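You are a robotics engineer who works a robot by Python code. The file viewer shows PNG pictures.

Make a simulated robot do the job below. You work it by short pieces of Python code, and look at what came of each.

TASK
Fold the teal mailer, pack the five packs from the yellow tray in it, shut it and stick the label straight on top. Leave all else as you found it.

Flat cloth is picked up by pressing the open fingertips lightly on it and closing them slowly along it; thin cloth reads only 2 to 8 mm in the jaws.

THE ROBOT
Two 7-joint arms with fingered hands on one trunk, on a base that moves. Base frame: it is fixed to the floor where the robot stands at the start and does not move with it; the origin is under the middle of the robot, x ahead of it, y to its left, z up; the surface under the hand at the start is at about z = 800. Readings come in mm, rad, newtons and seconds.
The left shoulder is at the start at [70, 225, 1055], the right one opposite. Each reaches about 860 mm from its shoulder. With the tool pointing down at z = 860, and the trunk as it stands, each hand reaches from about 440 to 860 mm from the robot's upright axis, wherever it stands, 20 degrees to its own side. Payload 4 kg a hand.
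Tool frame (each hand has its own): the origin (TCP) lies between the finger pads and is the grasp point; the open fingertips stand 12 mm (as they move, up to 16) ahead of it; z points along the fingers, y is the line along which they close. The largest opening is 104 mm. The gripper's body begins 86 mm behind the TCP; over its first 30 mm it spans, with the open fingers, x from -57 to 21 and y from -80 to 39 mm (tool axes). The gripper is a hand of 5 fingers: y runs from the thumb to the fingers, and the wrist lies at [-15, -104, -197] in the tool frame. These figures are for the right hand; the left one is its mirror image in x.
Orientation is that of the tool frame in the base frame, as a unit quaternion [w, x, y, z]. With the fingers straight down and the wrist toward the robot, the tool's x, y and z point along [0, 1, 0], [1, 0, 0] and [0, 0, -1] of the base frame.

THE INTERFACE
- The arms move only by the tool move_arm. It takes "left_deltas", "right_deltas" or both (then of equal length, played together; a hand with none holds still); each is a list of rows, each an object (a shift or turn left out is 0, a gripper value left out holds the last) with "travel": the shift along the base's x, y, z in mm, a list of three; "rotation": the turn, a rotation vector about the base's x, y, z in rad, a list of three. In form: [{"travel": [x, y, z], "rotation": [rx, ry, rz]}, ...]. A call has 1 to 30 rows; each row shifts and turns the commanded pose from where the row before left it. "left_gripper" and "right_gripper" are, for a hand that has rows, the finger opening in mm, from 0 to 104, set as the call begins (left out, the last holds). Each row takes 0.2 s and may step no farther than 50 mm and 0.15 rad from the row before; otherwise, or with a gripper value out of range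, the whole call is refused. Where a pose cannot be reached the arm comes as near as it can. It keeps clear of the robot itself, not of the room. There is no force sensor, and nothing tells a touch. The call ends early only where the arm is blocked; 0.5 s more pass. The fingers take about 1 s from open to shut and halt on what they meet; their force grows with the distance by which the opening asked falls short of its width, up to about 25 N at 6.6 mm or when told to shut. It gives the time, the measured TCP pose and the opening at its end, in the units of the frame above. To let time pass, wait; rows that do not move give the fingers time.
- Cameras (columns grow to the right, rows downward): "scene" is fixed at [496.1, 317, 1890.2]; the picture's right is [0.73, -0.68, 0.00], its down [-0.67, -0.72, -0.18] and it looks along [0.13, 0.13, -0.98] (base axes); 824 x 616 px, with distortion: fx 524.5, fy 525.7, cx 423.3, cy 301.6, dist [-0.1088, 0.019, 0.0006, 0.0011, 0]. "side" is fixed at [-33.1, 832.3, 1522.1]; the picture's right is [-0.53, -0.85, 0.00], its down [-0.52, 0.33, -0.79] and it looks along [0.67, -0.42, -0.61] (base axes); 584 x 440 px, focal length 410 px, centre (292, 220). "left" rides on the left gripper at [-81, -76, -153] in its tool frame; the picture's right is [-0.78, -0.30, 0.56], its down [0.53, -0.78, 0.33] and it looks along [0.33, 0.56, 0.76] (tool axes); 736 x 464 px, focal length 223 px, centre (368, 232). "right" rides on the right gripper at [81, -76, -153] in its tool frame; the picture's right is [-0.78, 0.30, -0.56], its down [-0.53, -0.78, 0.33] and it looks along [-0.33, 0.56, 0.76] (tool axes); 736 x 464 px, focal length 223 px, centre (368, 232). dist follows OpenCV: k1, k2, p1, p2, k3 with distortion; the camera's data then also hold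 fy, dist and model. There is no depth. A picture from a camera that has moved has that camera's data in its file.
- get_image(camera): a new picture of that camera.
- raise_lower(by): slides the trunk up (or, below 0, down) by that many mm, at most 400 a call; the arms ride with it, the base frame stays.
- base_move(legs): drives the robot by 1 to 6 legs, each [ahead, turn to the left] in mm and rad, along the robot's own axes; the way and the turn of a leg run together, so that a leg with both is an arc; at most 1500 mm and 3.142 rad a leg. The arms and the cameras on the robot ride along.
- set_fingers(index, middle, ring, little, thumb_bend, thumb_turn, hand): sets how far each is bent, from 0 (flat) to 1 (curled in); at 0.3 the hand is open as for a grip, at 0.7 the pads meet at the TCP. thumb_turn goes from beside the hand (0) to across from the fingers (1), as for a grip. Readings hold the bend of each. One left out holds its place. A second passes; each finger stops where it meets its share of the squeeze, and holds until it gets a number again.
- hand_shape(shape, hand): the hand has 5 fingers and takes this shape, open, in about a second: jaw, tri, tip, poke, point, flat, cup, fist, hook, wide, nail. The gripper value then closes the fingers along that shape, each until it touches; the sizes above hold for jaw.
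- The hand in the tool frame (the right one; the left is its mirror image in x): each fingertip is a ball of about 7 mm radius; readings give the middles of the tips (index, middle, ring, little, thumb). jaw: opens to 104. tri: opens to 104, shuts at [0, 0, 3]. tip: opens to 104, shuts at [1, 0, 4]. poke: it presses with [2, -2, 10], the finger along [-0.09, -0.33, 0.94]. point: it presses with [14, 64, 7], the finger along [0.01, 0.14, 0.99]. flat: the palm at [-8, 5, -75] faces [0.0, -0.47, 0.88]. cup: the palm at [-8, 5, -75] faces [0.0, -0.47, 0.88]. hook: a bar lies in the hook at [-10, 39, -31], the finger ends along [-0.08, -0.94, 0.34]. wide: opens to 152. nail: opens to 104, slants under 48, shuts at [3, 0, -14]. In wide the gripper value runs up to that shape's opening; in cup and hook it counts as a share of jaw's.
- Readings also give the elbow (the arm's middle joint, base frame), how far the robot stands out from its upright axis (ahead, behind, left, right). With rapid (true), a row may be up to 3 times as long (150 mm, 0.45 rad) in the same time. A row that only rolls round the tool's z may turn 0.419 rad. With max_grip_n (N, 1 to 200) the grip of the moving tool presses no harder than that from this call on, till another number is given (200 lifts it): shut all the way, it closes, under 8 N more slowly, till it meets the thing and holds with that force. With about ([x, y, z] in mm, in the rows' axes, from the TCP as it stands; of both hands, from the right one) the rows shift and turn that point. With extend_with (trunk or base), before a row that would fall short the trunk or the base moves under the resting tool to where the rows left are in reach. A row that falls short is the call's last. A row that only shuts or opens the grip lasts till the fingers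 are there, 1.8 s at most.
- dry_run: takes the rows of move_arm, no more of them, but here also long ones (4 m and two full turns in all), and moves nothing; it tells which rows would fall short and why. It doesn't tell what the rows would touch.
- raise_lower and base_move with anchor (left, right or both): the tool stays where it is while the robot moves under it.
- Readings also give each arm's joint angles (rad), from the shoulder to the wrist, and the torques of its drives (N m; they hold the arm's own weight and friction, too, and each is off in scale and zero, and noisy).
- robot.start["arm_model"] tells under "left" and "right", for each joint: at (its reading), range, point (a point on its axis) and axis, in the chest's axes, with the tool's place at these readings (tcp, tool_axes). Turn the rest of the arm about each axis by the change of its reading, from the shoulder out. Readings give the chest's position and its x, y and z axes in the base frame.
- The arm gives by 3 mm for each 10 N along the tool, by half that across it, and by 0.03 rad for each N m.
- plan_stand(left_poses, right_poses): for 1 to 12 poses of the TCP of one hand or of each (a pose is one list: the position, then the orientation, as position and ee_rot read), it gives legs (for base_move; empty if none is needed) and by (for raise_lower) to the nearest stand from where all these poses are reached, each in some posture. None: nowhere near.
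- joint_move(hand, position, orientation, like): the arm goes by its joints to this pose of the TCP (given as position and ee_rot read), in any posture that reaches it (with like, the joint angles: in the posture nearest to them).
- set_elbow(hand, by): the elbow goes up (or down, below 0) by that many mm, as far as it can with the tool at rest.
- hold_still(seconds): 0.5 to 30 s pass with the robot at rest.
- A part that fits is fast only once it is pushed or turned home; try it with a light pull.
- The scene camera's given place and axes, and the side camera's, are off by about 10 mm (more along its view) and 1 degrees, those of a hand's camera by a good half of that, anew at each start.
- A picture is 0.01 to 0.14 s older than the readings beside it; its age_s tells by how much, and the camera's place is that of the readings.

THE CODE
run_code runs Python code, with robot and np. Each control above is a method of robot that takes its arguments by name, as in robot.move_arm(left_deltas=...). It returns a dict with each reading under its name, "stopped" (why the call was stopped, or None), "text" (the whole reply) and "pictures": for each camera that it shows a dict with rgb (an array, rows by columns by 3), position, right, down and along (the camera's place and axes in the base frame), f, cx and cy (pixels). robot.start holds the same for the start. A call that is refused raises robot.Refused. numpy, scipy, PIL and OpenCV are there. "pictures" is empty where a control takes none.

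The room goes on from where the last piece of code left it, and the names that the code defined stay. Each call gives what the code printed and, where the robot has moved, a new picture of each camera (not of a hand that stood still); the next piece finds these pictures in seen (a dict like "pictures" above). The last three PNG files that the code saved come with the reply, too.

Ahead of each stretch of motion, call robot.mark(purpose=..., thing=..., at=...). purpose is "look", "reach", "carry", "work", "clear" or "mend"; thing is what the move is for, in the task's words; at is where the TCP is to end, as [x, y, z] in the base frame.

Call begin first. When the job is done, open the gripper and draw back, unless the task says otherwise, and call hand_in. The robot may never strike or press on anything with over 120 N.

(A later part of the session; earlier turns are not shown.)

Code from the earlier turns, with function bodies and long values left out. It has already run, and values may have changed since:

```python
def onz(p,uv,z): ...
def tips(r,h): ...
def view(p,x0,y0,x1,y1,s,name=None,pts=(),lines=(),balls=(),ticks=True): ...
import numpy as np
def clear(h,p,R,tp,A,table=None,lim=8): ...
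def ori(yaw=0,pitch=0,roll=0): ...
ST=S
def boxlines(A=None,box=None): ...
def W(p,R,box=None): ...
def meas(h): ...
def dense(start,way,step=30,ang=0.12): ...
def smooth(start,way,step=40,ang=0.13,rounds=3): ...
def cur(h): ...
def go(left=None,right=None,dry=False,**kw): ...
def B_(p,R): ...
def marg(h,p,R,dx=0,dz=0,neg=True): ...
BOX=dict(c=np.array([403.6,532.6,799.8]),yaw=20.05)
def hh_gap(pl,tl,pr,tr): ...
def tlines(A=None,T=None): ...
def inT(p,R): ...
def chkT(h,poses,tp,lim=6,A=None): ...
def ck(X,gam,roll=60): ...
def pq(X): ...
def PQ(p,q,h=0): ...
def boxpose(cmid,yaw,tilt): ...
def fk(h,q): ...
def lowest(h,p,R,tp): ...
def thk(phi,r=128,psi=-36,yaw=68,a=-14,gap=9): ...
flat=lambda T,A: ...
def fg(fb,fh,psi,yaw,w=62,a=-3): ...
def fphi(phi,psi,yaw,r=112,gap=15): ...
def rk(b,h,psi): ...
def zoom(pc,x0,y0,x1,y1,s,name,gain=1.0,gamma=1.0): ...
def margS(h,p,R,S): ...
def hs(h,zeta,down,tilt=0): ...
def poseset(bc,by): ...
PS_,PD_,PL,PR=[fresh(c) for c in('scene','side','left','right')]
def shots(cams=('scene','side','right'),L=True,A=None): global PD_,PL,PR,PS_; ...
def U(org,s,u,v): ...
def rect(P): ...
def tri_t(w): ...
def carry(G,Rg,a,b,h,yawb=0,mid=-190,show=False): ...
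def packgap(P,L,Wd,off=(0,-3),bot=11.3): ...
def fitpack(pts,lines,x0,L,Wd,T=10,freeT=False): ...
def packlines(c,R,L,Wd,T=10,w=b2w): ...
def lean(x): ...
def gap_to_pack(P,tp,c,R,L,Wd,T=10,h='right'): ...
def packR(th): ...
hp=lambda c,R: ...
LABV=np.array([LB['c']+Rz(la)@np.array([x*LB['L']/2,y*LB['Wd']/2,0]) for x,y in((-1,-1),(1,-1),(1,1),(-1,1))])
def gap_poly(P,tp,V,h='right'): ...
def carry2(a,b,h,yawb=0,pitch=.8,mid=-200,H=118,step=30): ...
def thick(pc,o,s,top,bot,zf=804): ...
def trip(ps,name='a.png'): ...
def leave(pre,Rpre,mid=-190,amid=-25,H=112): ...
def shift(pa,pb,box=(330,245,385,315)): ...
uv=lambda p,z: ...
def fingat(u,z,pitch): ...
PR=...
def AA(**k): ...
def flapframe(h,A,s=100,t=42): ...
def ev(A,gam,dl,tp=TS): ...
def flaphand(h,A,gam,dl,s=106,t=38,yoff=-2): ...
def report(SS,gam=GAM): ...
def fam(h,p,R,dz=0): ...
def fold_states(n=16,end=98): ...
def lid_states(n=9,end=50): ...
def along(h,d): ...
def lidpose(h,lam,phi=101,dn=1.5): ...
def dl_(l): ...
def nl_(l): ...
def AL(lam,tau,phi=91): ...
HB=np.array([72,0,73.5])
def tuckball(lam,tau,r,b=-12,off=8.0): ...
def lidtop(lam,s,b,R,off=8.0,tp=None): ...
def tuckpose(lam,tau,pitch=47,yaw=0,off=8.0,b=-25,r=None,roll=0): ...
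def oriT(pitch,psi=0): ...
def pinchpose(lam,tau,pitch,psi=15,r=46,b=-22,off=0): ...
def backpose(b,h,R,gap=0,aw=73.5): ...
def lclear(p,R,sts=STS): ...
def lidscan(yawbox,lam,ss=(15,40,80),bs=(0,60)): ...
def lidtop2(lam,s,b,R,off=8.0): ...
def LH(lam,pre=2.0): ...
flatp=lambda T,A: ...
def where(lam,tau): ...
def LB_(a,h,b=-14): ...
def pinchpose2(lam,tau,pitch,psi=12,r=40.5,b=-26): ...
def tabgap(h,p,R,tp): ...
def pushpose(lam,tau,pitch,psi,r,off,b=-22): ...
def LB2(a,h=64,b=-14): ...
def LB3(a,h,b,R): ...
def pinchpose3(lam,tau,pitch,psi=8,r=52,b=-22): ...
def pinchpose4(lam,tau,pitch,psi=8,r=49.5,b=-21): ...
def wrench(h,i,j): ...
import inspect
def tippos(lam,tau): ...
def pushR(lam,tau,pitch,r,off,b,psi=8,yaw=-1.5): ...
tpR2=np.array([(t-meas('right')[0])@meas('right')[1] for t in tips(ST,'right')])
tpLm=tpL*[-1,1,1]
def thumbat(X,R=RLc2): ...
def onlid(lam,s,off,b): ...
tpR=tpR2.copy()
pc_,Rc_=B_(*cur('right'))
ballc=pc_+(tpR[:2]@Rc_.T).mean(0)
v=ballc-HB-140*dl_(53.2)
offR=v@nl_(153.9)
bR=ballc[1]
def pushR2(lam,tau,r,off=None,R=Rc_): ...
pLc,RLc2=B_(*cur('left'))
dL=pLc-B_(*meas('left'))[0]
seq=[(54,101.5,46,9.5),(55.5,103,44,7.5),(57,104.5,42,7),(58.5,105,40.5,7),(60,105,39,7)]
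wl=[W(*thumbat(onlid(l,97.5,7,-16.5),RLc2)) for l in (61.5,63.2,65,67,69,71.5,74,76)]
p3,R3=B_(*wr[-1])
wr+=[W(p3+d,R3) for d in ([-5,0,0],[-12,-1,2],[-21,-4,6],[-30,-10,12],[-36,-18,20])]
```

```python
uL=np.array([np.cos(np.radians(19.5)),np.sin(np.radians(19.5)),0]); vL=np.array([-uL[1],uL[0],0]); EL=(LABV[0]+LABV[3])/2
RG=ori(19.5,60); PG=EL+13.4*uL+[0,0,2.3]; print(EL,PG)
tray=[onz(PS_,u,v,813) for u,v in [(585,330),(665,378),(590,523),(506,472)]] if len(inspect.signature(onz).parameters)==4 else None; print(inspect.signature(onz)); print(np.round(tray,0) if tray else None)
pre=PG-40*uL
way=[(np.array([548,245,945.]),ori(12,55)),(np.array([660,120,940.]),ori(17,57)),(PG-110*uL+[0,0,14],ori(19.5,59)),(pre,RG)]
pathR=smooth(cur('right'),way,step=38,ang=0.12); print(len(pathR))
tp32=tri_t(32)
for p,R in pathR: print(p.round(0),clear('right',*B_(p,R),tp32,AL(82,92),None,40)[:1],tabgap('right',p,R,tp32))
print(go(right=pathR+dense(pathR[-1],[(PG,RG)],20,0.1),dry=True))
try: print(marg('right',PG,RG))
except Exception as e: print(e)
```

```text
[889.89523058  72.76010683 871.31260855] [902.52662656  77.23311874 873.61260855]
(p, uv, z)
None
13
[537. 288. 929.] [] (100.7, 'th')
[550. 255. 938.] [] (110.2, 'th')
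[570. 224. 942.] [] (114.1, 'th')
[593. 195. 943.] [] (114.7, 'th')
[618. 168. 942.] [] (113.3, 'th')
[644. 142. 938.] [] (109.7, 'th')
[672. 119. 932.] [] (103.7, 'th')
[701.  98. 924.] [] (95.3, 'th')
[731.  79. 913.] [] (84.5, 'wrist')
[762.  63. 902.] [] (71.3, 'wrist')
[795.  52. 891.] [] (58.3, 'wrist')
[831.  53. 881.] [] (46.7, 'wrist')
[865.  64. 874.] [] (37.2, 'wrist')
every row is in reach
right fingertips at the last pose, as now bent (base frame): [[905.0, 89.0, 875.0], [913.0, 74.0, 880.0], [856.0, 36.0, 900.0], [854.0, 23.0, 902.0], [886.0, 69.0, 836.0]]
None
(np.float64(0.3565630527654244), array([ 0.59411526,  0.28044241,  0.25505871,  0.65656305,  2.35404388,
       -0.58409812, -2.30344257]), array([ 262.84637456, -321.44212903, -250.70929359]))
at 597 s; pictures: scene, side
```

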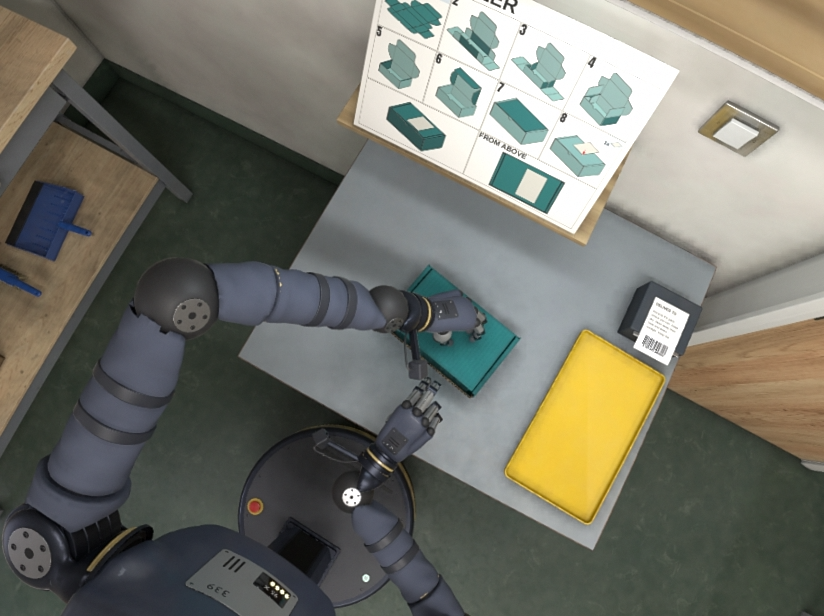

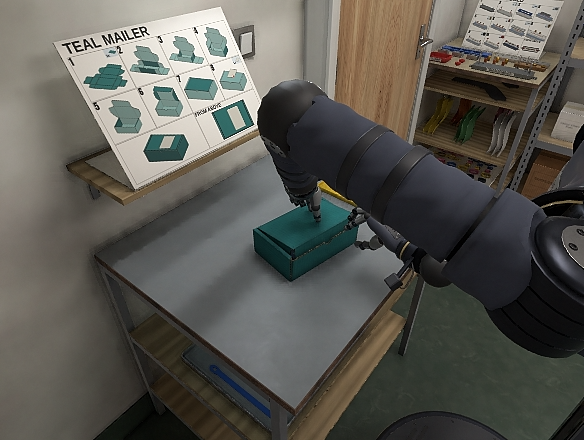

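```python
p0,R0=B_(*cur('left')); th=lambda l: onlid(l,100.6,9.8,0)
wl=[W(p0+th(l)-th(79.5)+[0,0,-0.5*k],R0) for l,k in [(82,0),(84.5,0),(87,0),(89,1),(90.3,1),(91,1)]]
print([B_(*w)[0].round(1) for w in wl])
wl+= [wl[-1]]*(len(pathR)-len(wl))
print(min(hh_gap(a_,tpLm,b_,tp32) for a_,b_ in zip(wl,pathR)))
robot.mark(purpose='work',thing='lid of the teal mailer (right hand goes to the label)',at=[float(v) for v in wl[-1][0]])
r=go(left=wl,right=pathR,right_gripper=32)
where(90,90); print(ST['right_elbow'],ST['right_fingertips'],ST['chest position'],ST['right_joint angles'])
shots(('scene','side','right'),A=AL(90,90)); view(PR,150,120,520,400,4,'c.png',lines=[np.r_[LABV,LABV[:1]]],balls=tips(ST,'right')[[0,1,4]]); view(PL,220,170,540,464,4,'a.png'); view(PD_,240,180,380,290,9,'b.png',lines=boxlines(AL(90,90)))
```

```text
[array([ -4.3, -27.2, 100.5]), array([ -5.2, -27.2,  96.2]), array([ -6. , -27.2,  91.8]), array([ -6.4, -27.2,  87.9]), array([ -6.7, -27.2,  85.6]), array([ -6.8, -27.2,  84.3])]
62.2988960184846
left off target [0.4 0.9 2.9] turn [ 0.003 -0.007 -0.002] w 25.0
right off target [-2.   0.4 -2. ] turn [-0.002 -0.006  0.006] w 31.8
L [  5.8 -44.   86.6] 66.2 13.1
L [ 14.7 -29.9  82.3] 57.3 8.8
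L [-24.6 -16.3  83.4] 96.6 9.9
R [ 194.1 -329.2   90.2] -16.7 -262.1
R [ 195.6 -344.2   89.4] -15.9 -263.6
R [ 171.6 -342.3   49.7] 23.8 -239.6
[359.5, 31.1, 949.5] [[8.0, 23.7, 4.4], [-7.0, 22.2, 3.5], [-25.7, -6.7, -55.9], [-35.9, -8.4, -62.6], [-0.1, -23.7, 3.0]] [61.1, 251.5, 1232.9] [0.44, 0.192, 0.449, 0.935, -1.121, 0.604, 1.08]
at 601 s; pictures: scene, right, left, side, c.png, a.png, b.png
```

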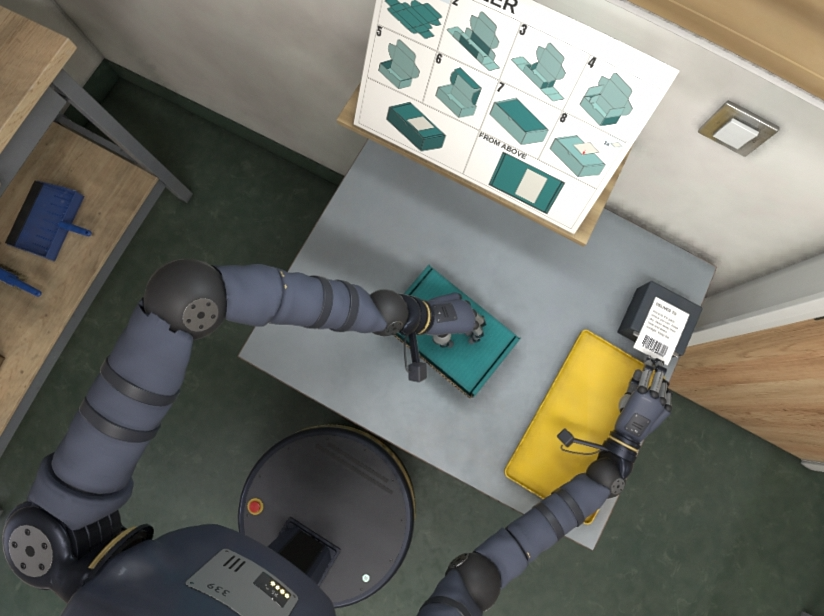

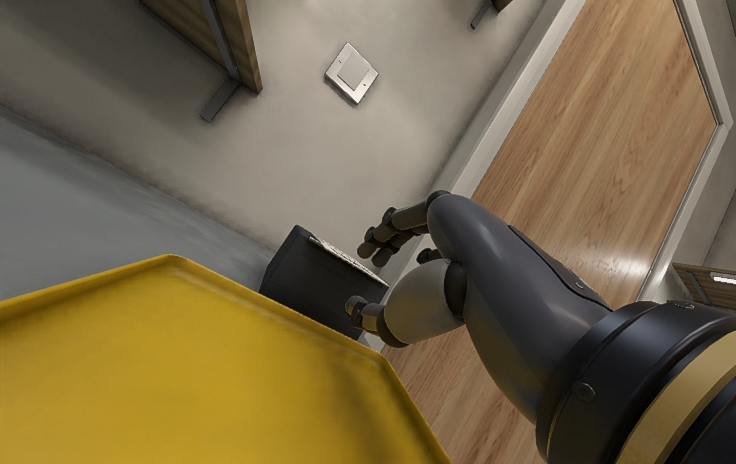

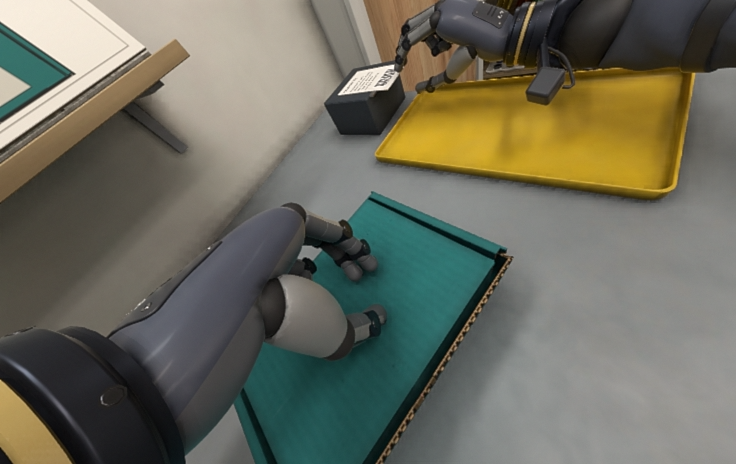

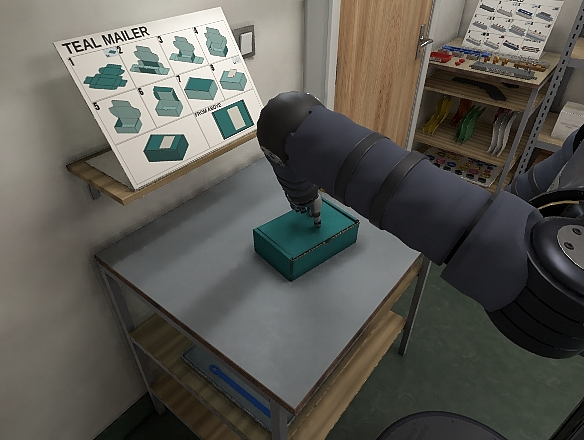

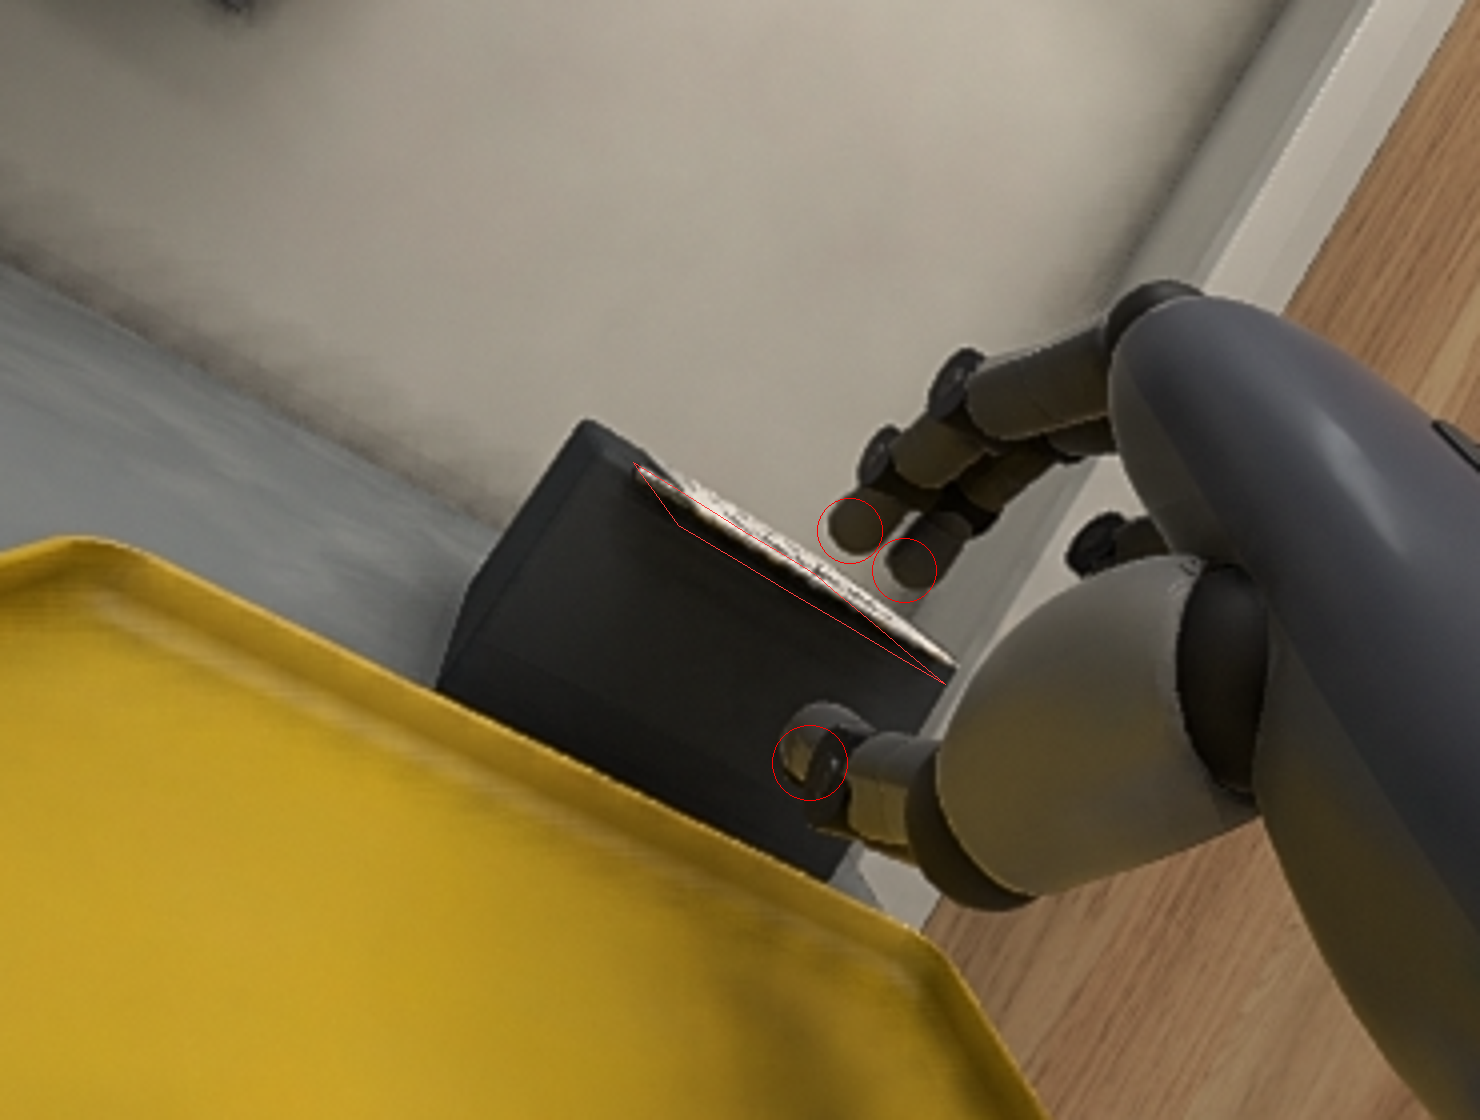

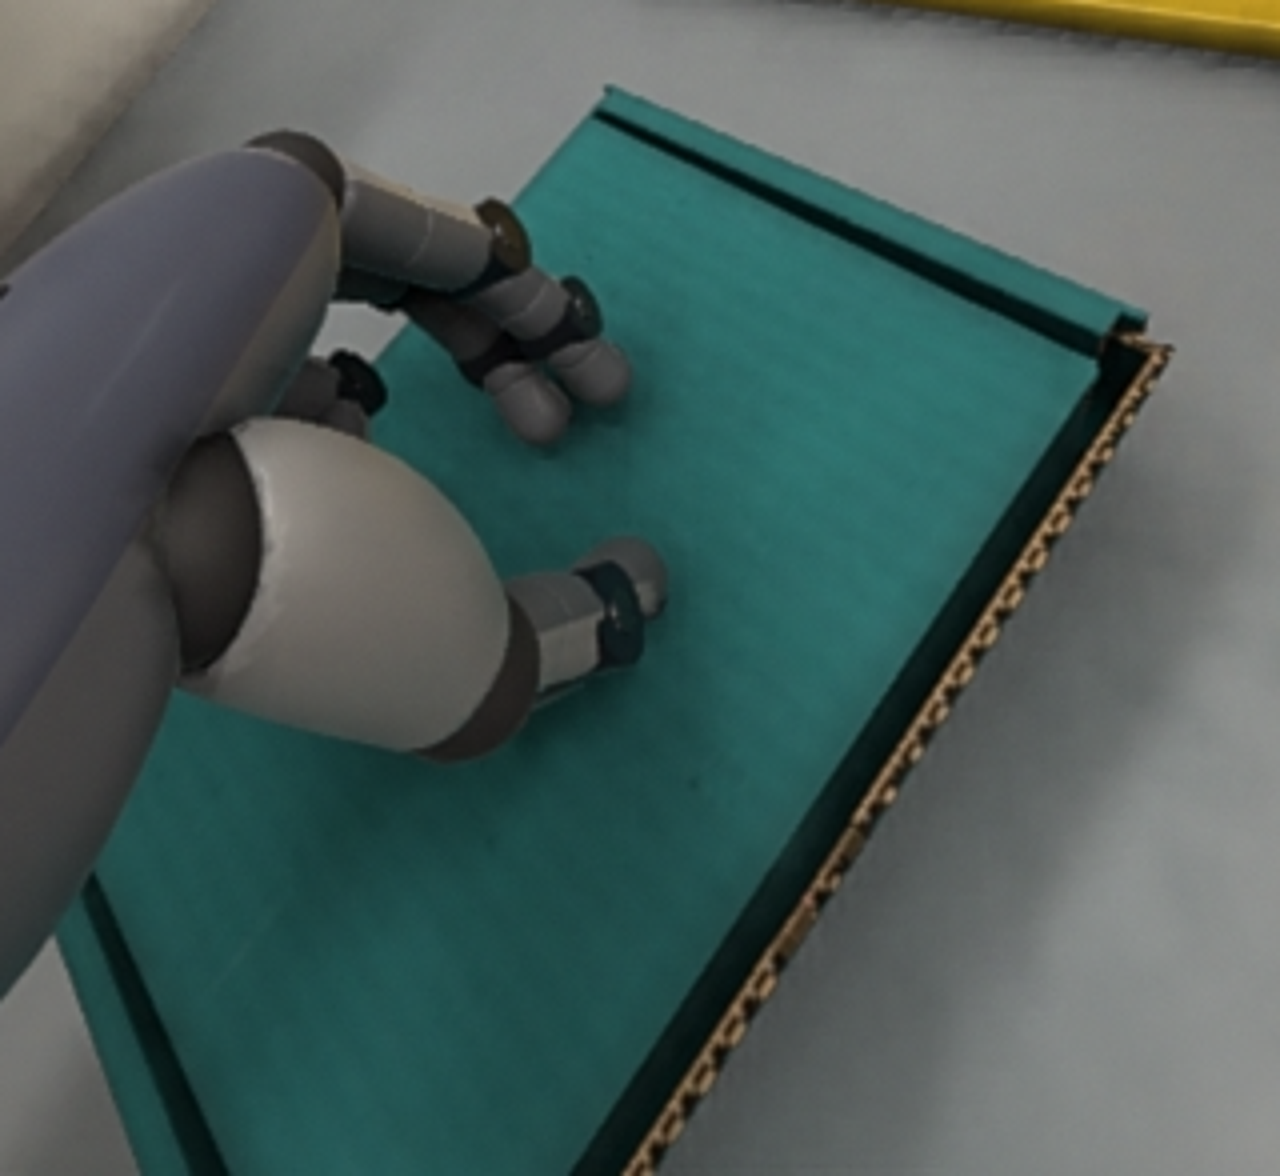

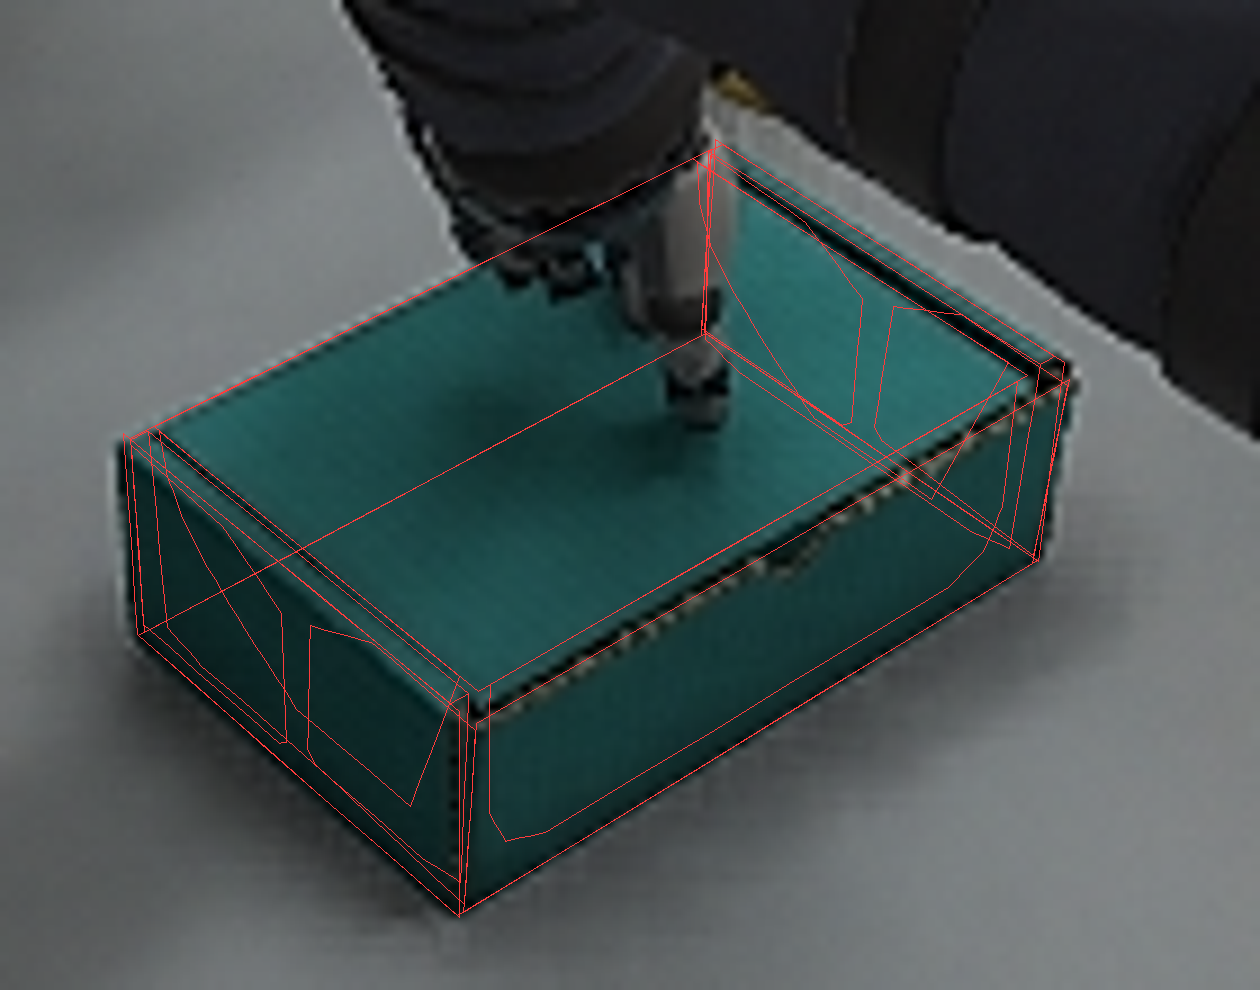

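```python
pLc,RLc2=B_(*cur('left'))
hov=thumbat([45,25,128],RLc2)
wl=[W(pLc+[0,0,6],RLc2),W(pLc+[8,5,20],RLc2),W(pLc*0.5+hov[0]*0.5+[0,0,12],RLc2),W(pLc*0.15+hov[0]*0.85+[0,0,4],RLc2),W(*hov)]
PG2=PG+1.5*uL+[0,0,1.7]
p0=cur('right')[0]; wr=[(p0+(PG2-p0)*k+[0,0,1.7*(1-k)],RG) for k in (0.22,0.5,0.75,0.92,1)]
print(go(left=wl,right=wr,dry=True))
robot.mark(purpose='reach',thing='label',at=[float(v) for v in PG2])
r=go(left=wl,right=wr)
print([( (t-EL)@uL,(t-EL)@vL,(t-EL)[2]) for t in tips(ST,'right')[[0,1,4]].round(1)])
shots(('scene','side','right'),A=AL(90,90)); view(PR,250,180,450,360,7,'c.png',lines=[np.r_[LABV,LABV[:1]]],balls=tips(ST,'right')[[0,1,4]]); view(PS_,605,265,725,405,9,'a.png',lines=[np.r_[LABV,LABV[:1]]],balls=tips(ST,'right')[[0,1,4]]); view(PD_,240,180,380,290,9,'b.png')
```

```text
every row is in reach
left fingertips at the last pose, as now bent (base frame): [[711.0, 383.0, 929.0], [718.0, 398.0, 925.0], [702.0, 438.0, 976.0], [706.0, 451.0, 980.0], [677.0, 407.0, 925.0]]
right fingertips at the last pose, as now bent (base frame): [[914.0, 91.0, 892.0], [920.0, 76.0, 893.0], [862.0, 38.0, 896.0], [861.0, 26.0, 899.0], [894.0, 76.0, 852.0]]
None
left off target [-1.1  2.3  1. ] turn [-0.001 -0.002 -0.002] w 24.8
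right off target [-1.2 -0.  -1.6] turn [-0.002 -0.004  0.003] w 31.8
[(np.float64(29.303702855155404), np.float64(8.442357178652951), np.float64(20.687391448661742)), (np.float64(27.823632078274105), np.float64(-6.521913284534395), np.float64(19.887391448661788)), (np.float64(4.510997704992796), np.float64(0.14225047228457097), np.float64(-19.712608551338235))]
at 602 s; pictures: scene, right, left, side, c.png, a.png, b.png
```

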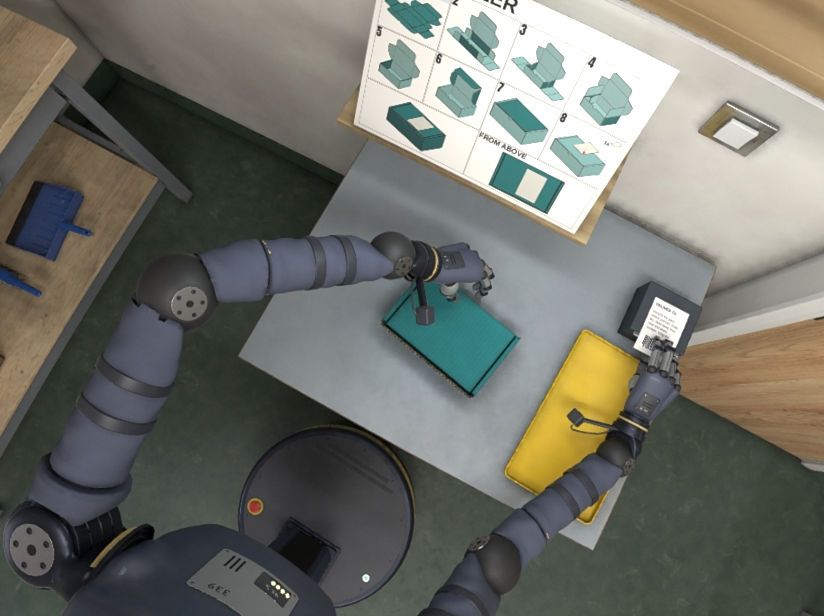

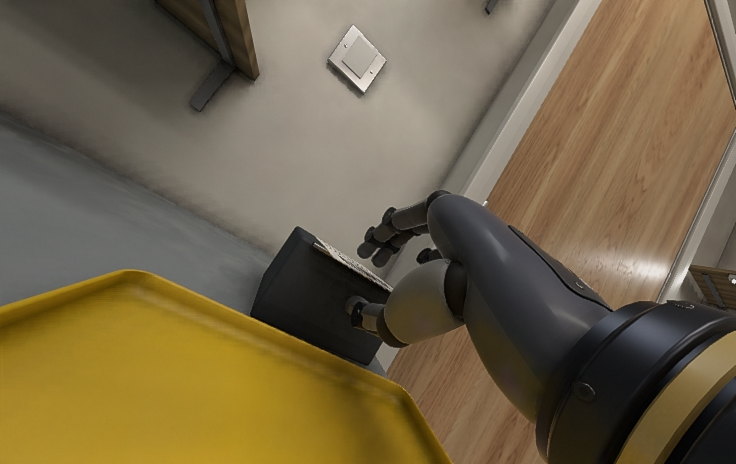

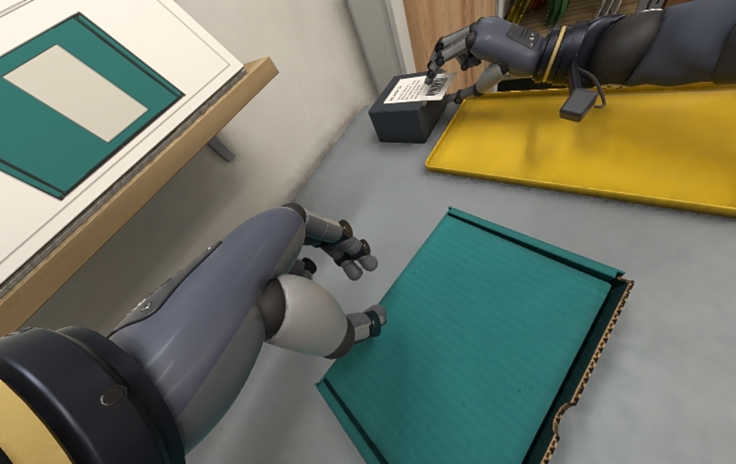

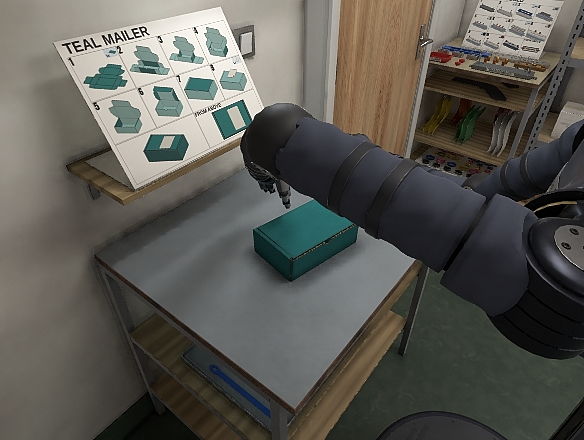

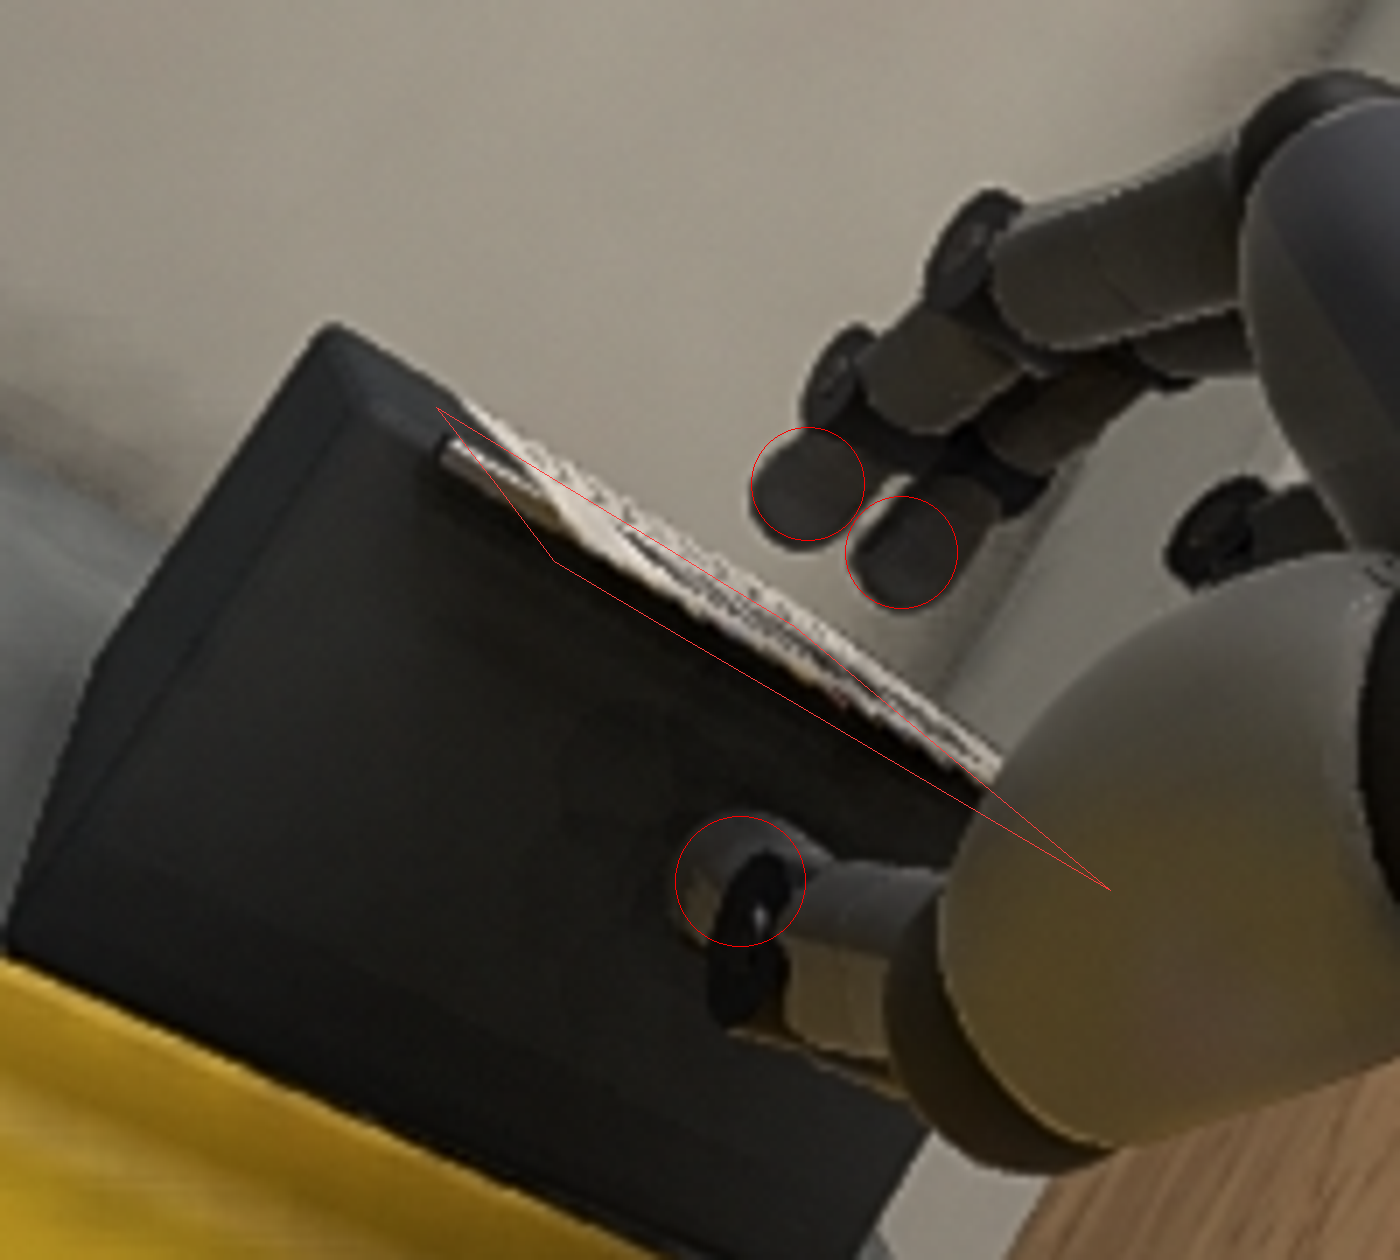

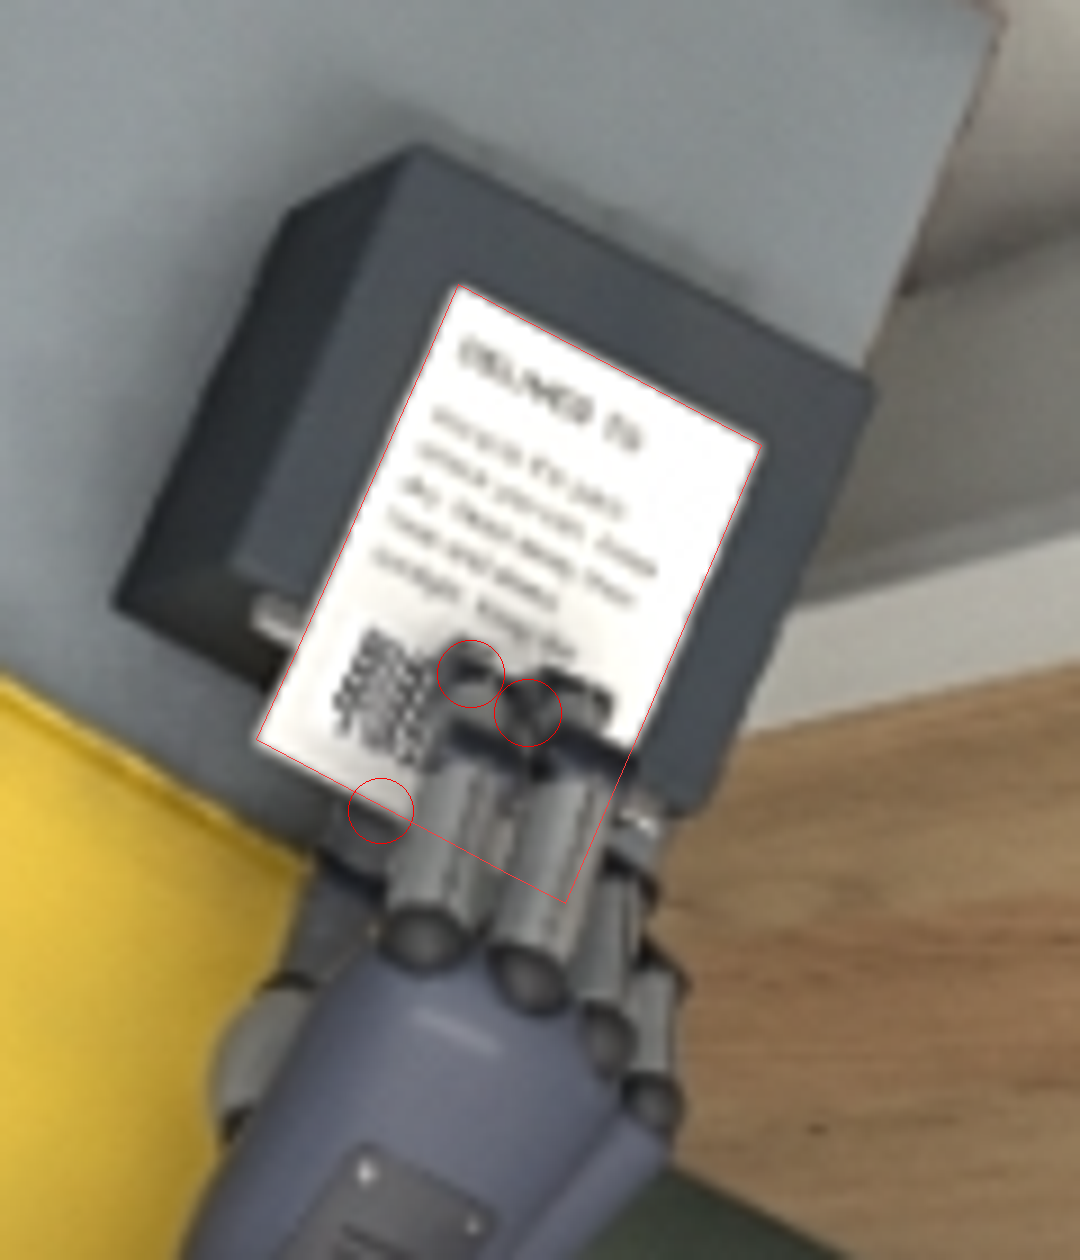

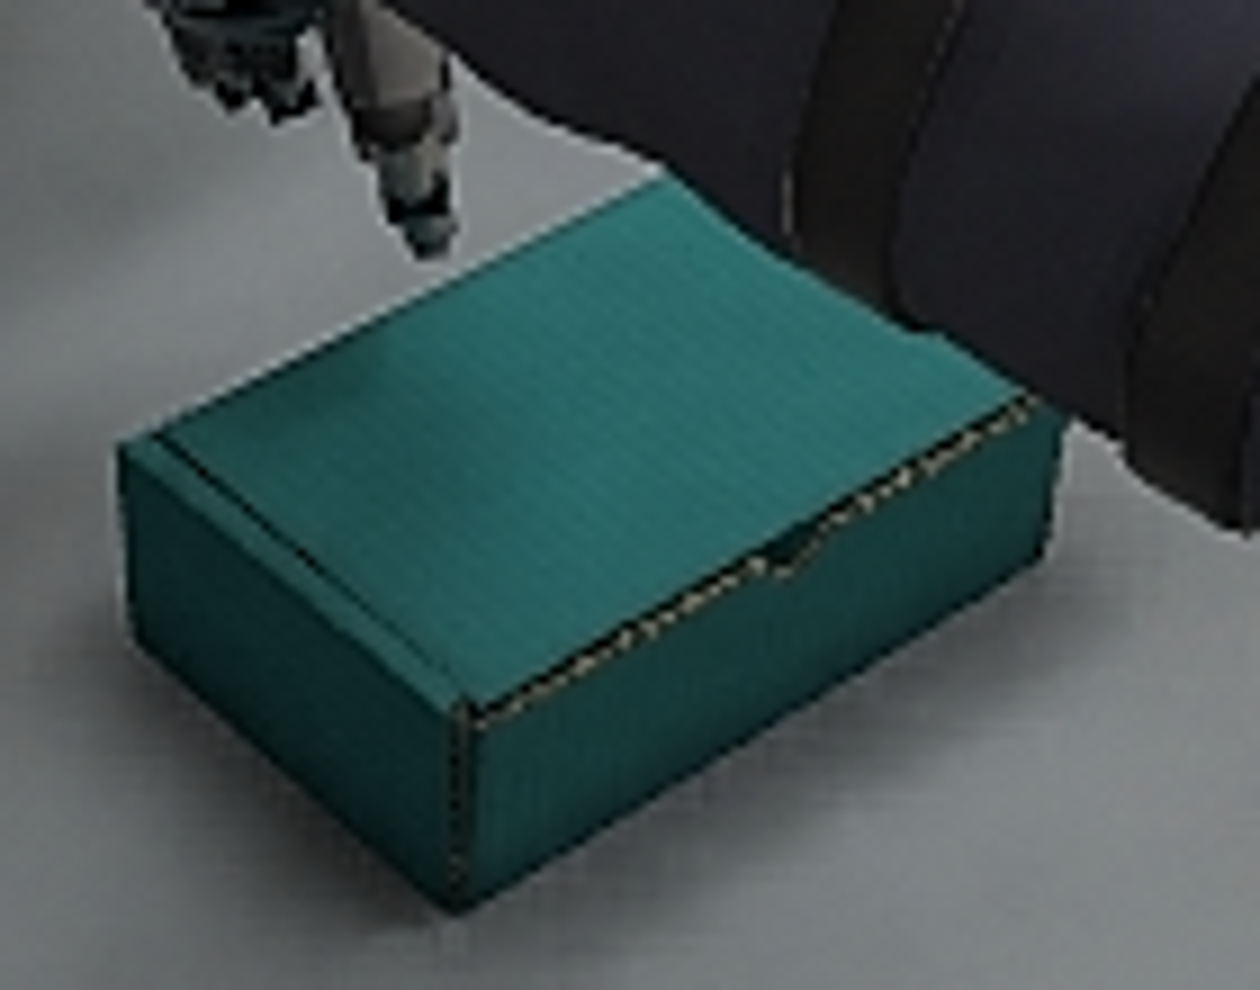

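```python
PG3=cur('right')[0]+[0,0,3]
robot.mark(purpose='reach',thing='label',at=[float(v) for v in PG3])
r=go(right=[(PG3,RG)]*7,right_gripper=0,max_grip_n=8)
print([np.round([(t-EL)@uL,(t-EL)@vL,(t-EL)[2]],1) for t in tips(ST,'right')[[0,1,4]]], ST['right_fingertips'])
shots(('scene','side','right'),A=AL(90,90)); view(PR,250,180,450,360,7,'c.png',balls=tips(ST,'right')[[0,1,4]]); view(PS_,605,265,725,405,9,'a.png',lines=[np.r_[LABV,LABV[:1]]]); view(PL,360,20,540,150,8,'b.png')
```

```text
right off target [-0.1 -0.8  0.6] turn [-0.001 -0.008  0.003] w 1.2
[array([21.4,  9.2,  9.7]), array([20.1, -9.6, 11.7]), array([11.4, -0.3, -1.8])] [[9.9, 5.3, 5.0], [-8.9, 6.3, 2.9], [-24.9, -7.4, -58.1], [-35.7, -8.1, -64.2], [0.5, -9.7, 2.0]]
at 604 s; pictures: scene, right, side, c.png, a.png, b.png
```

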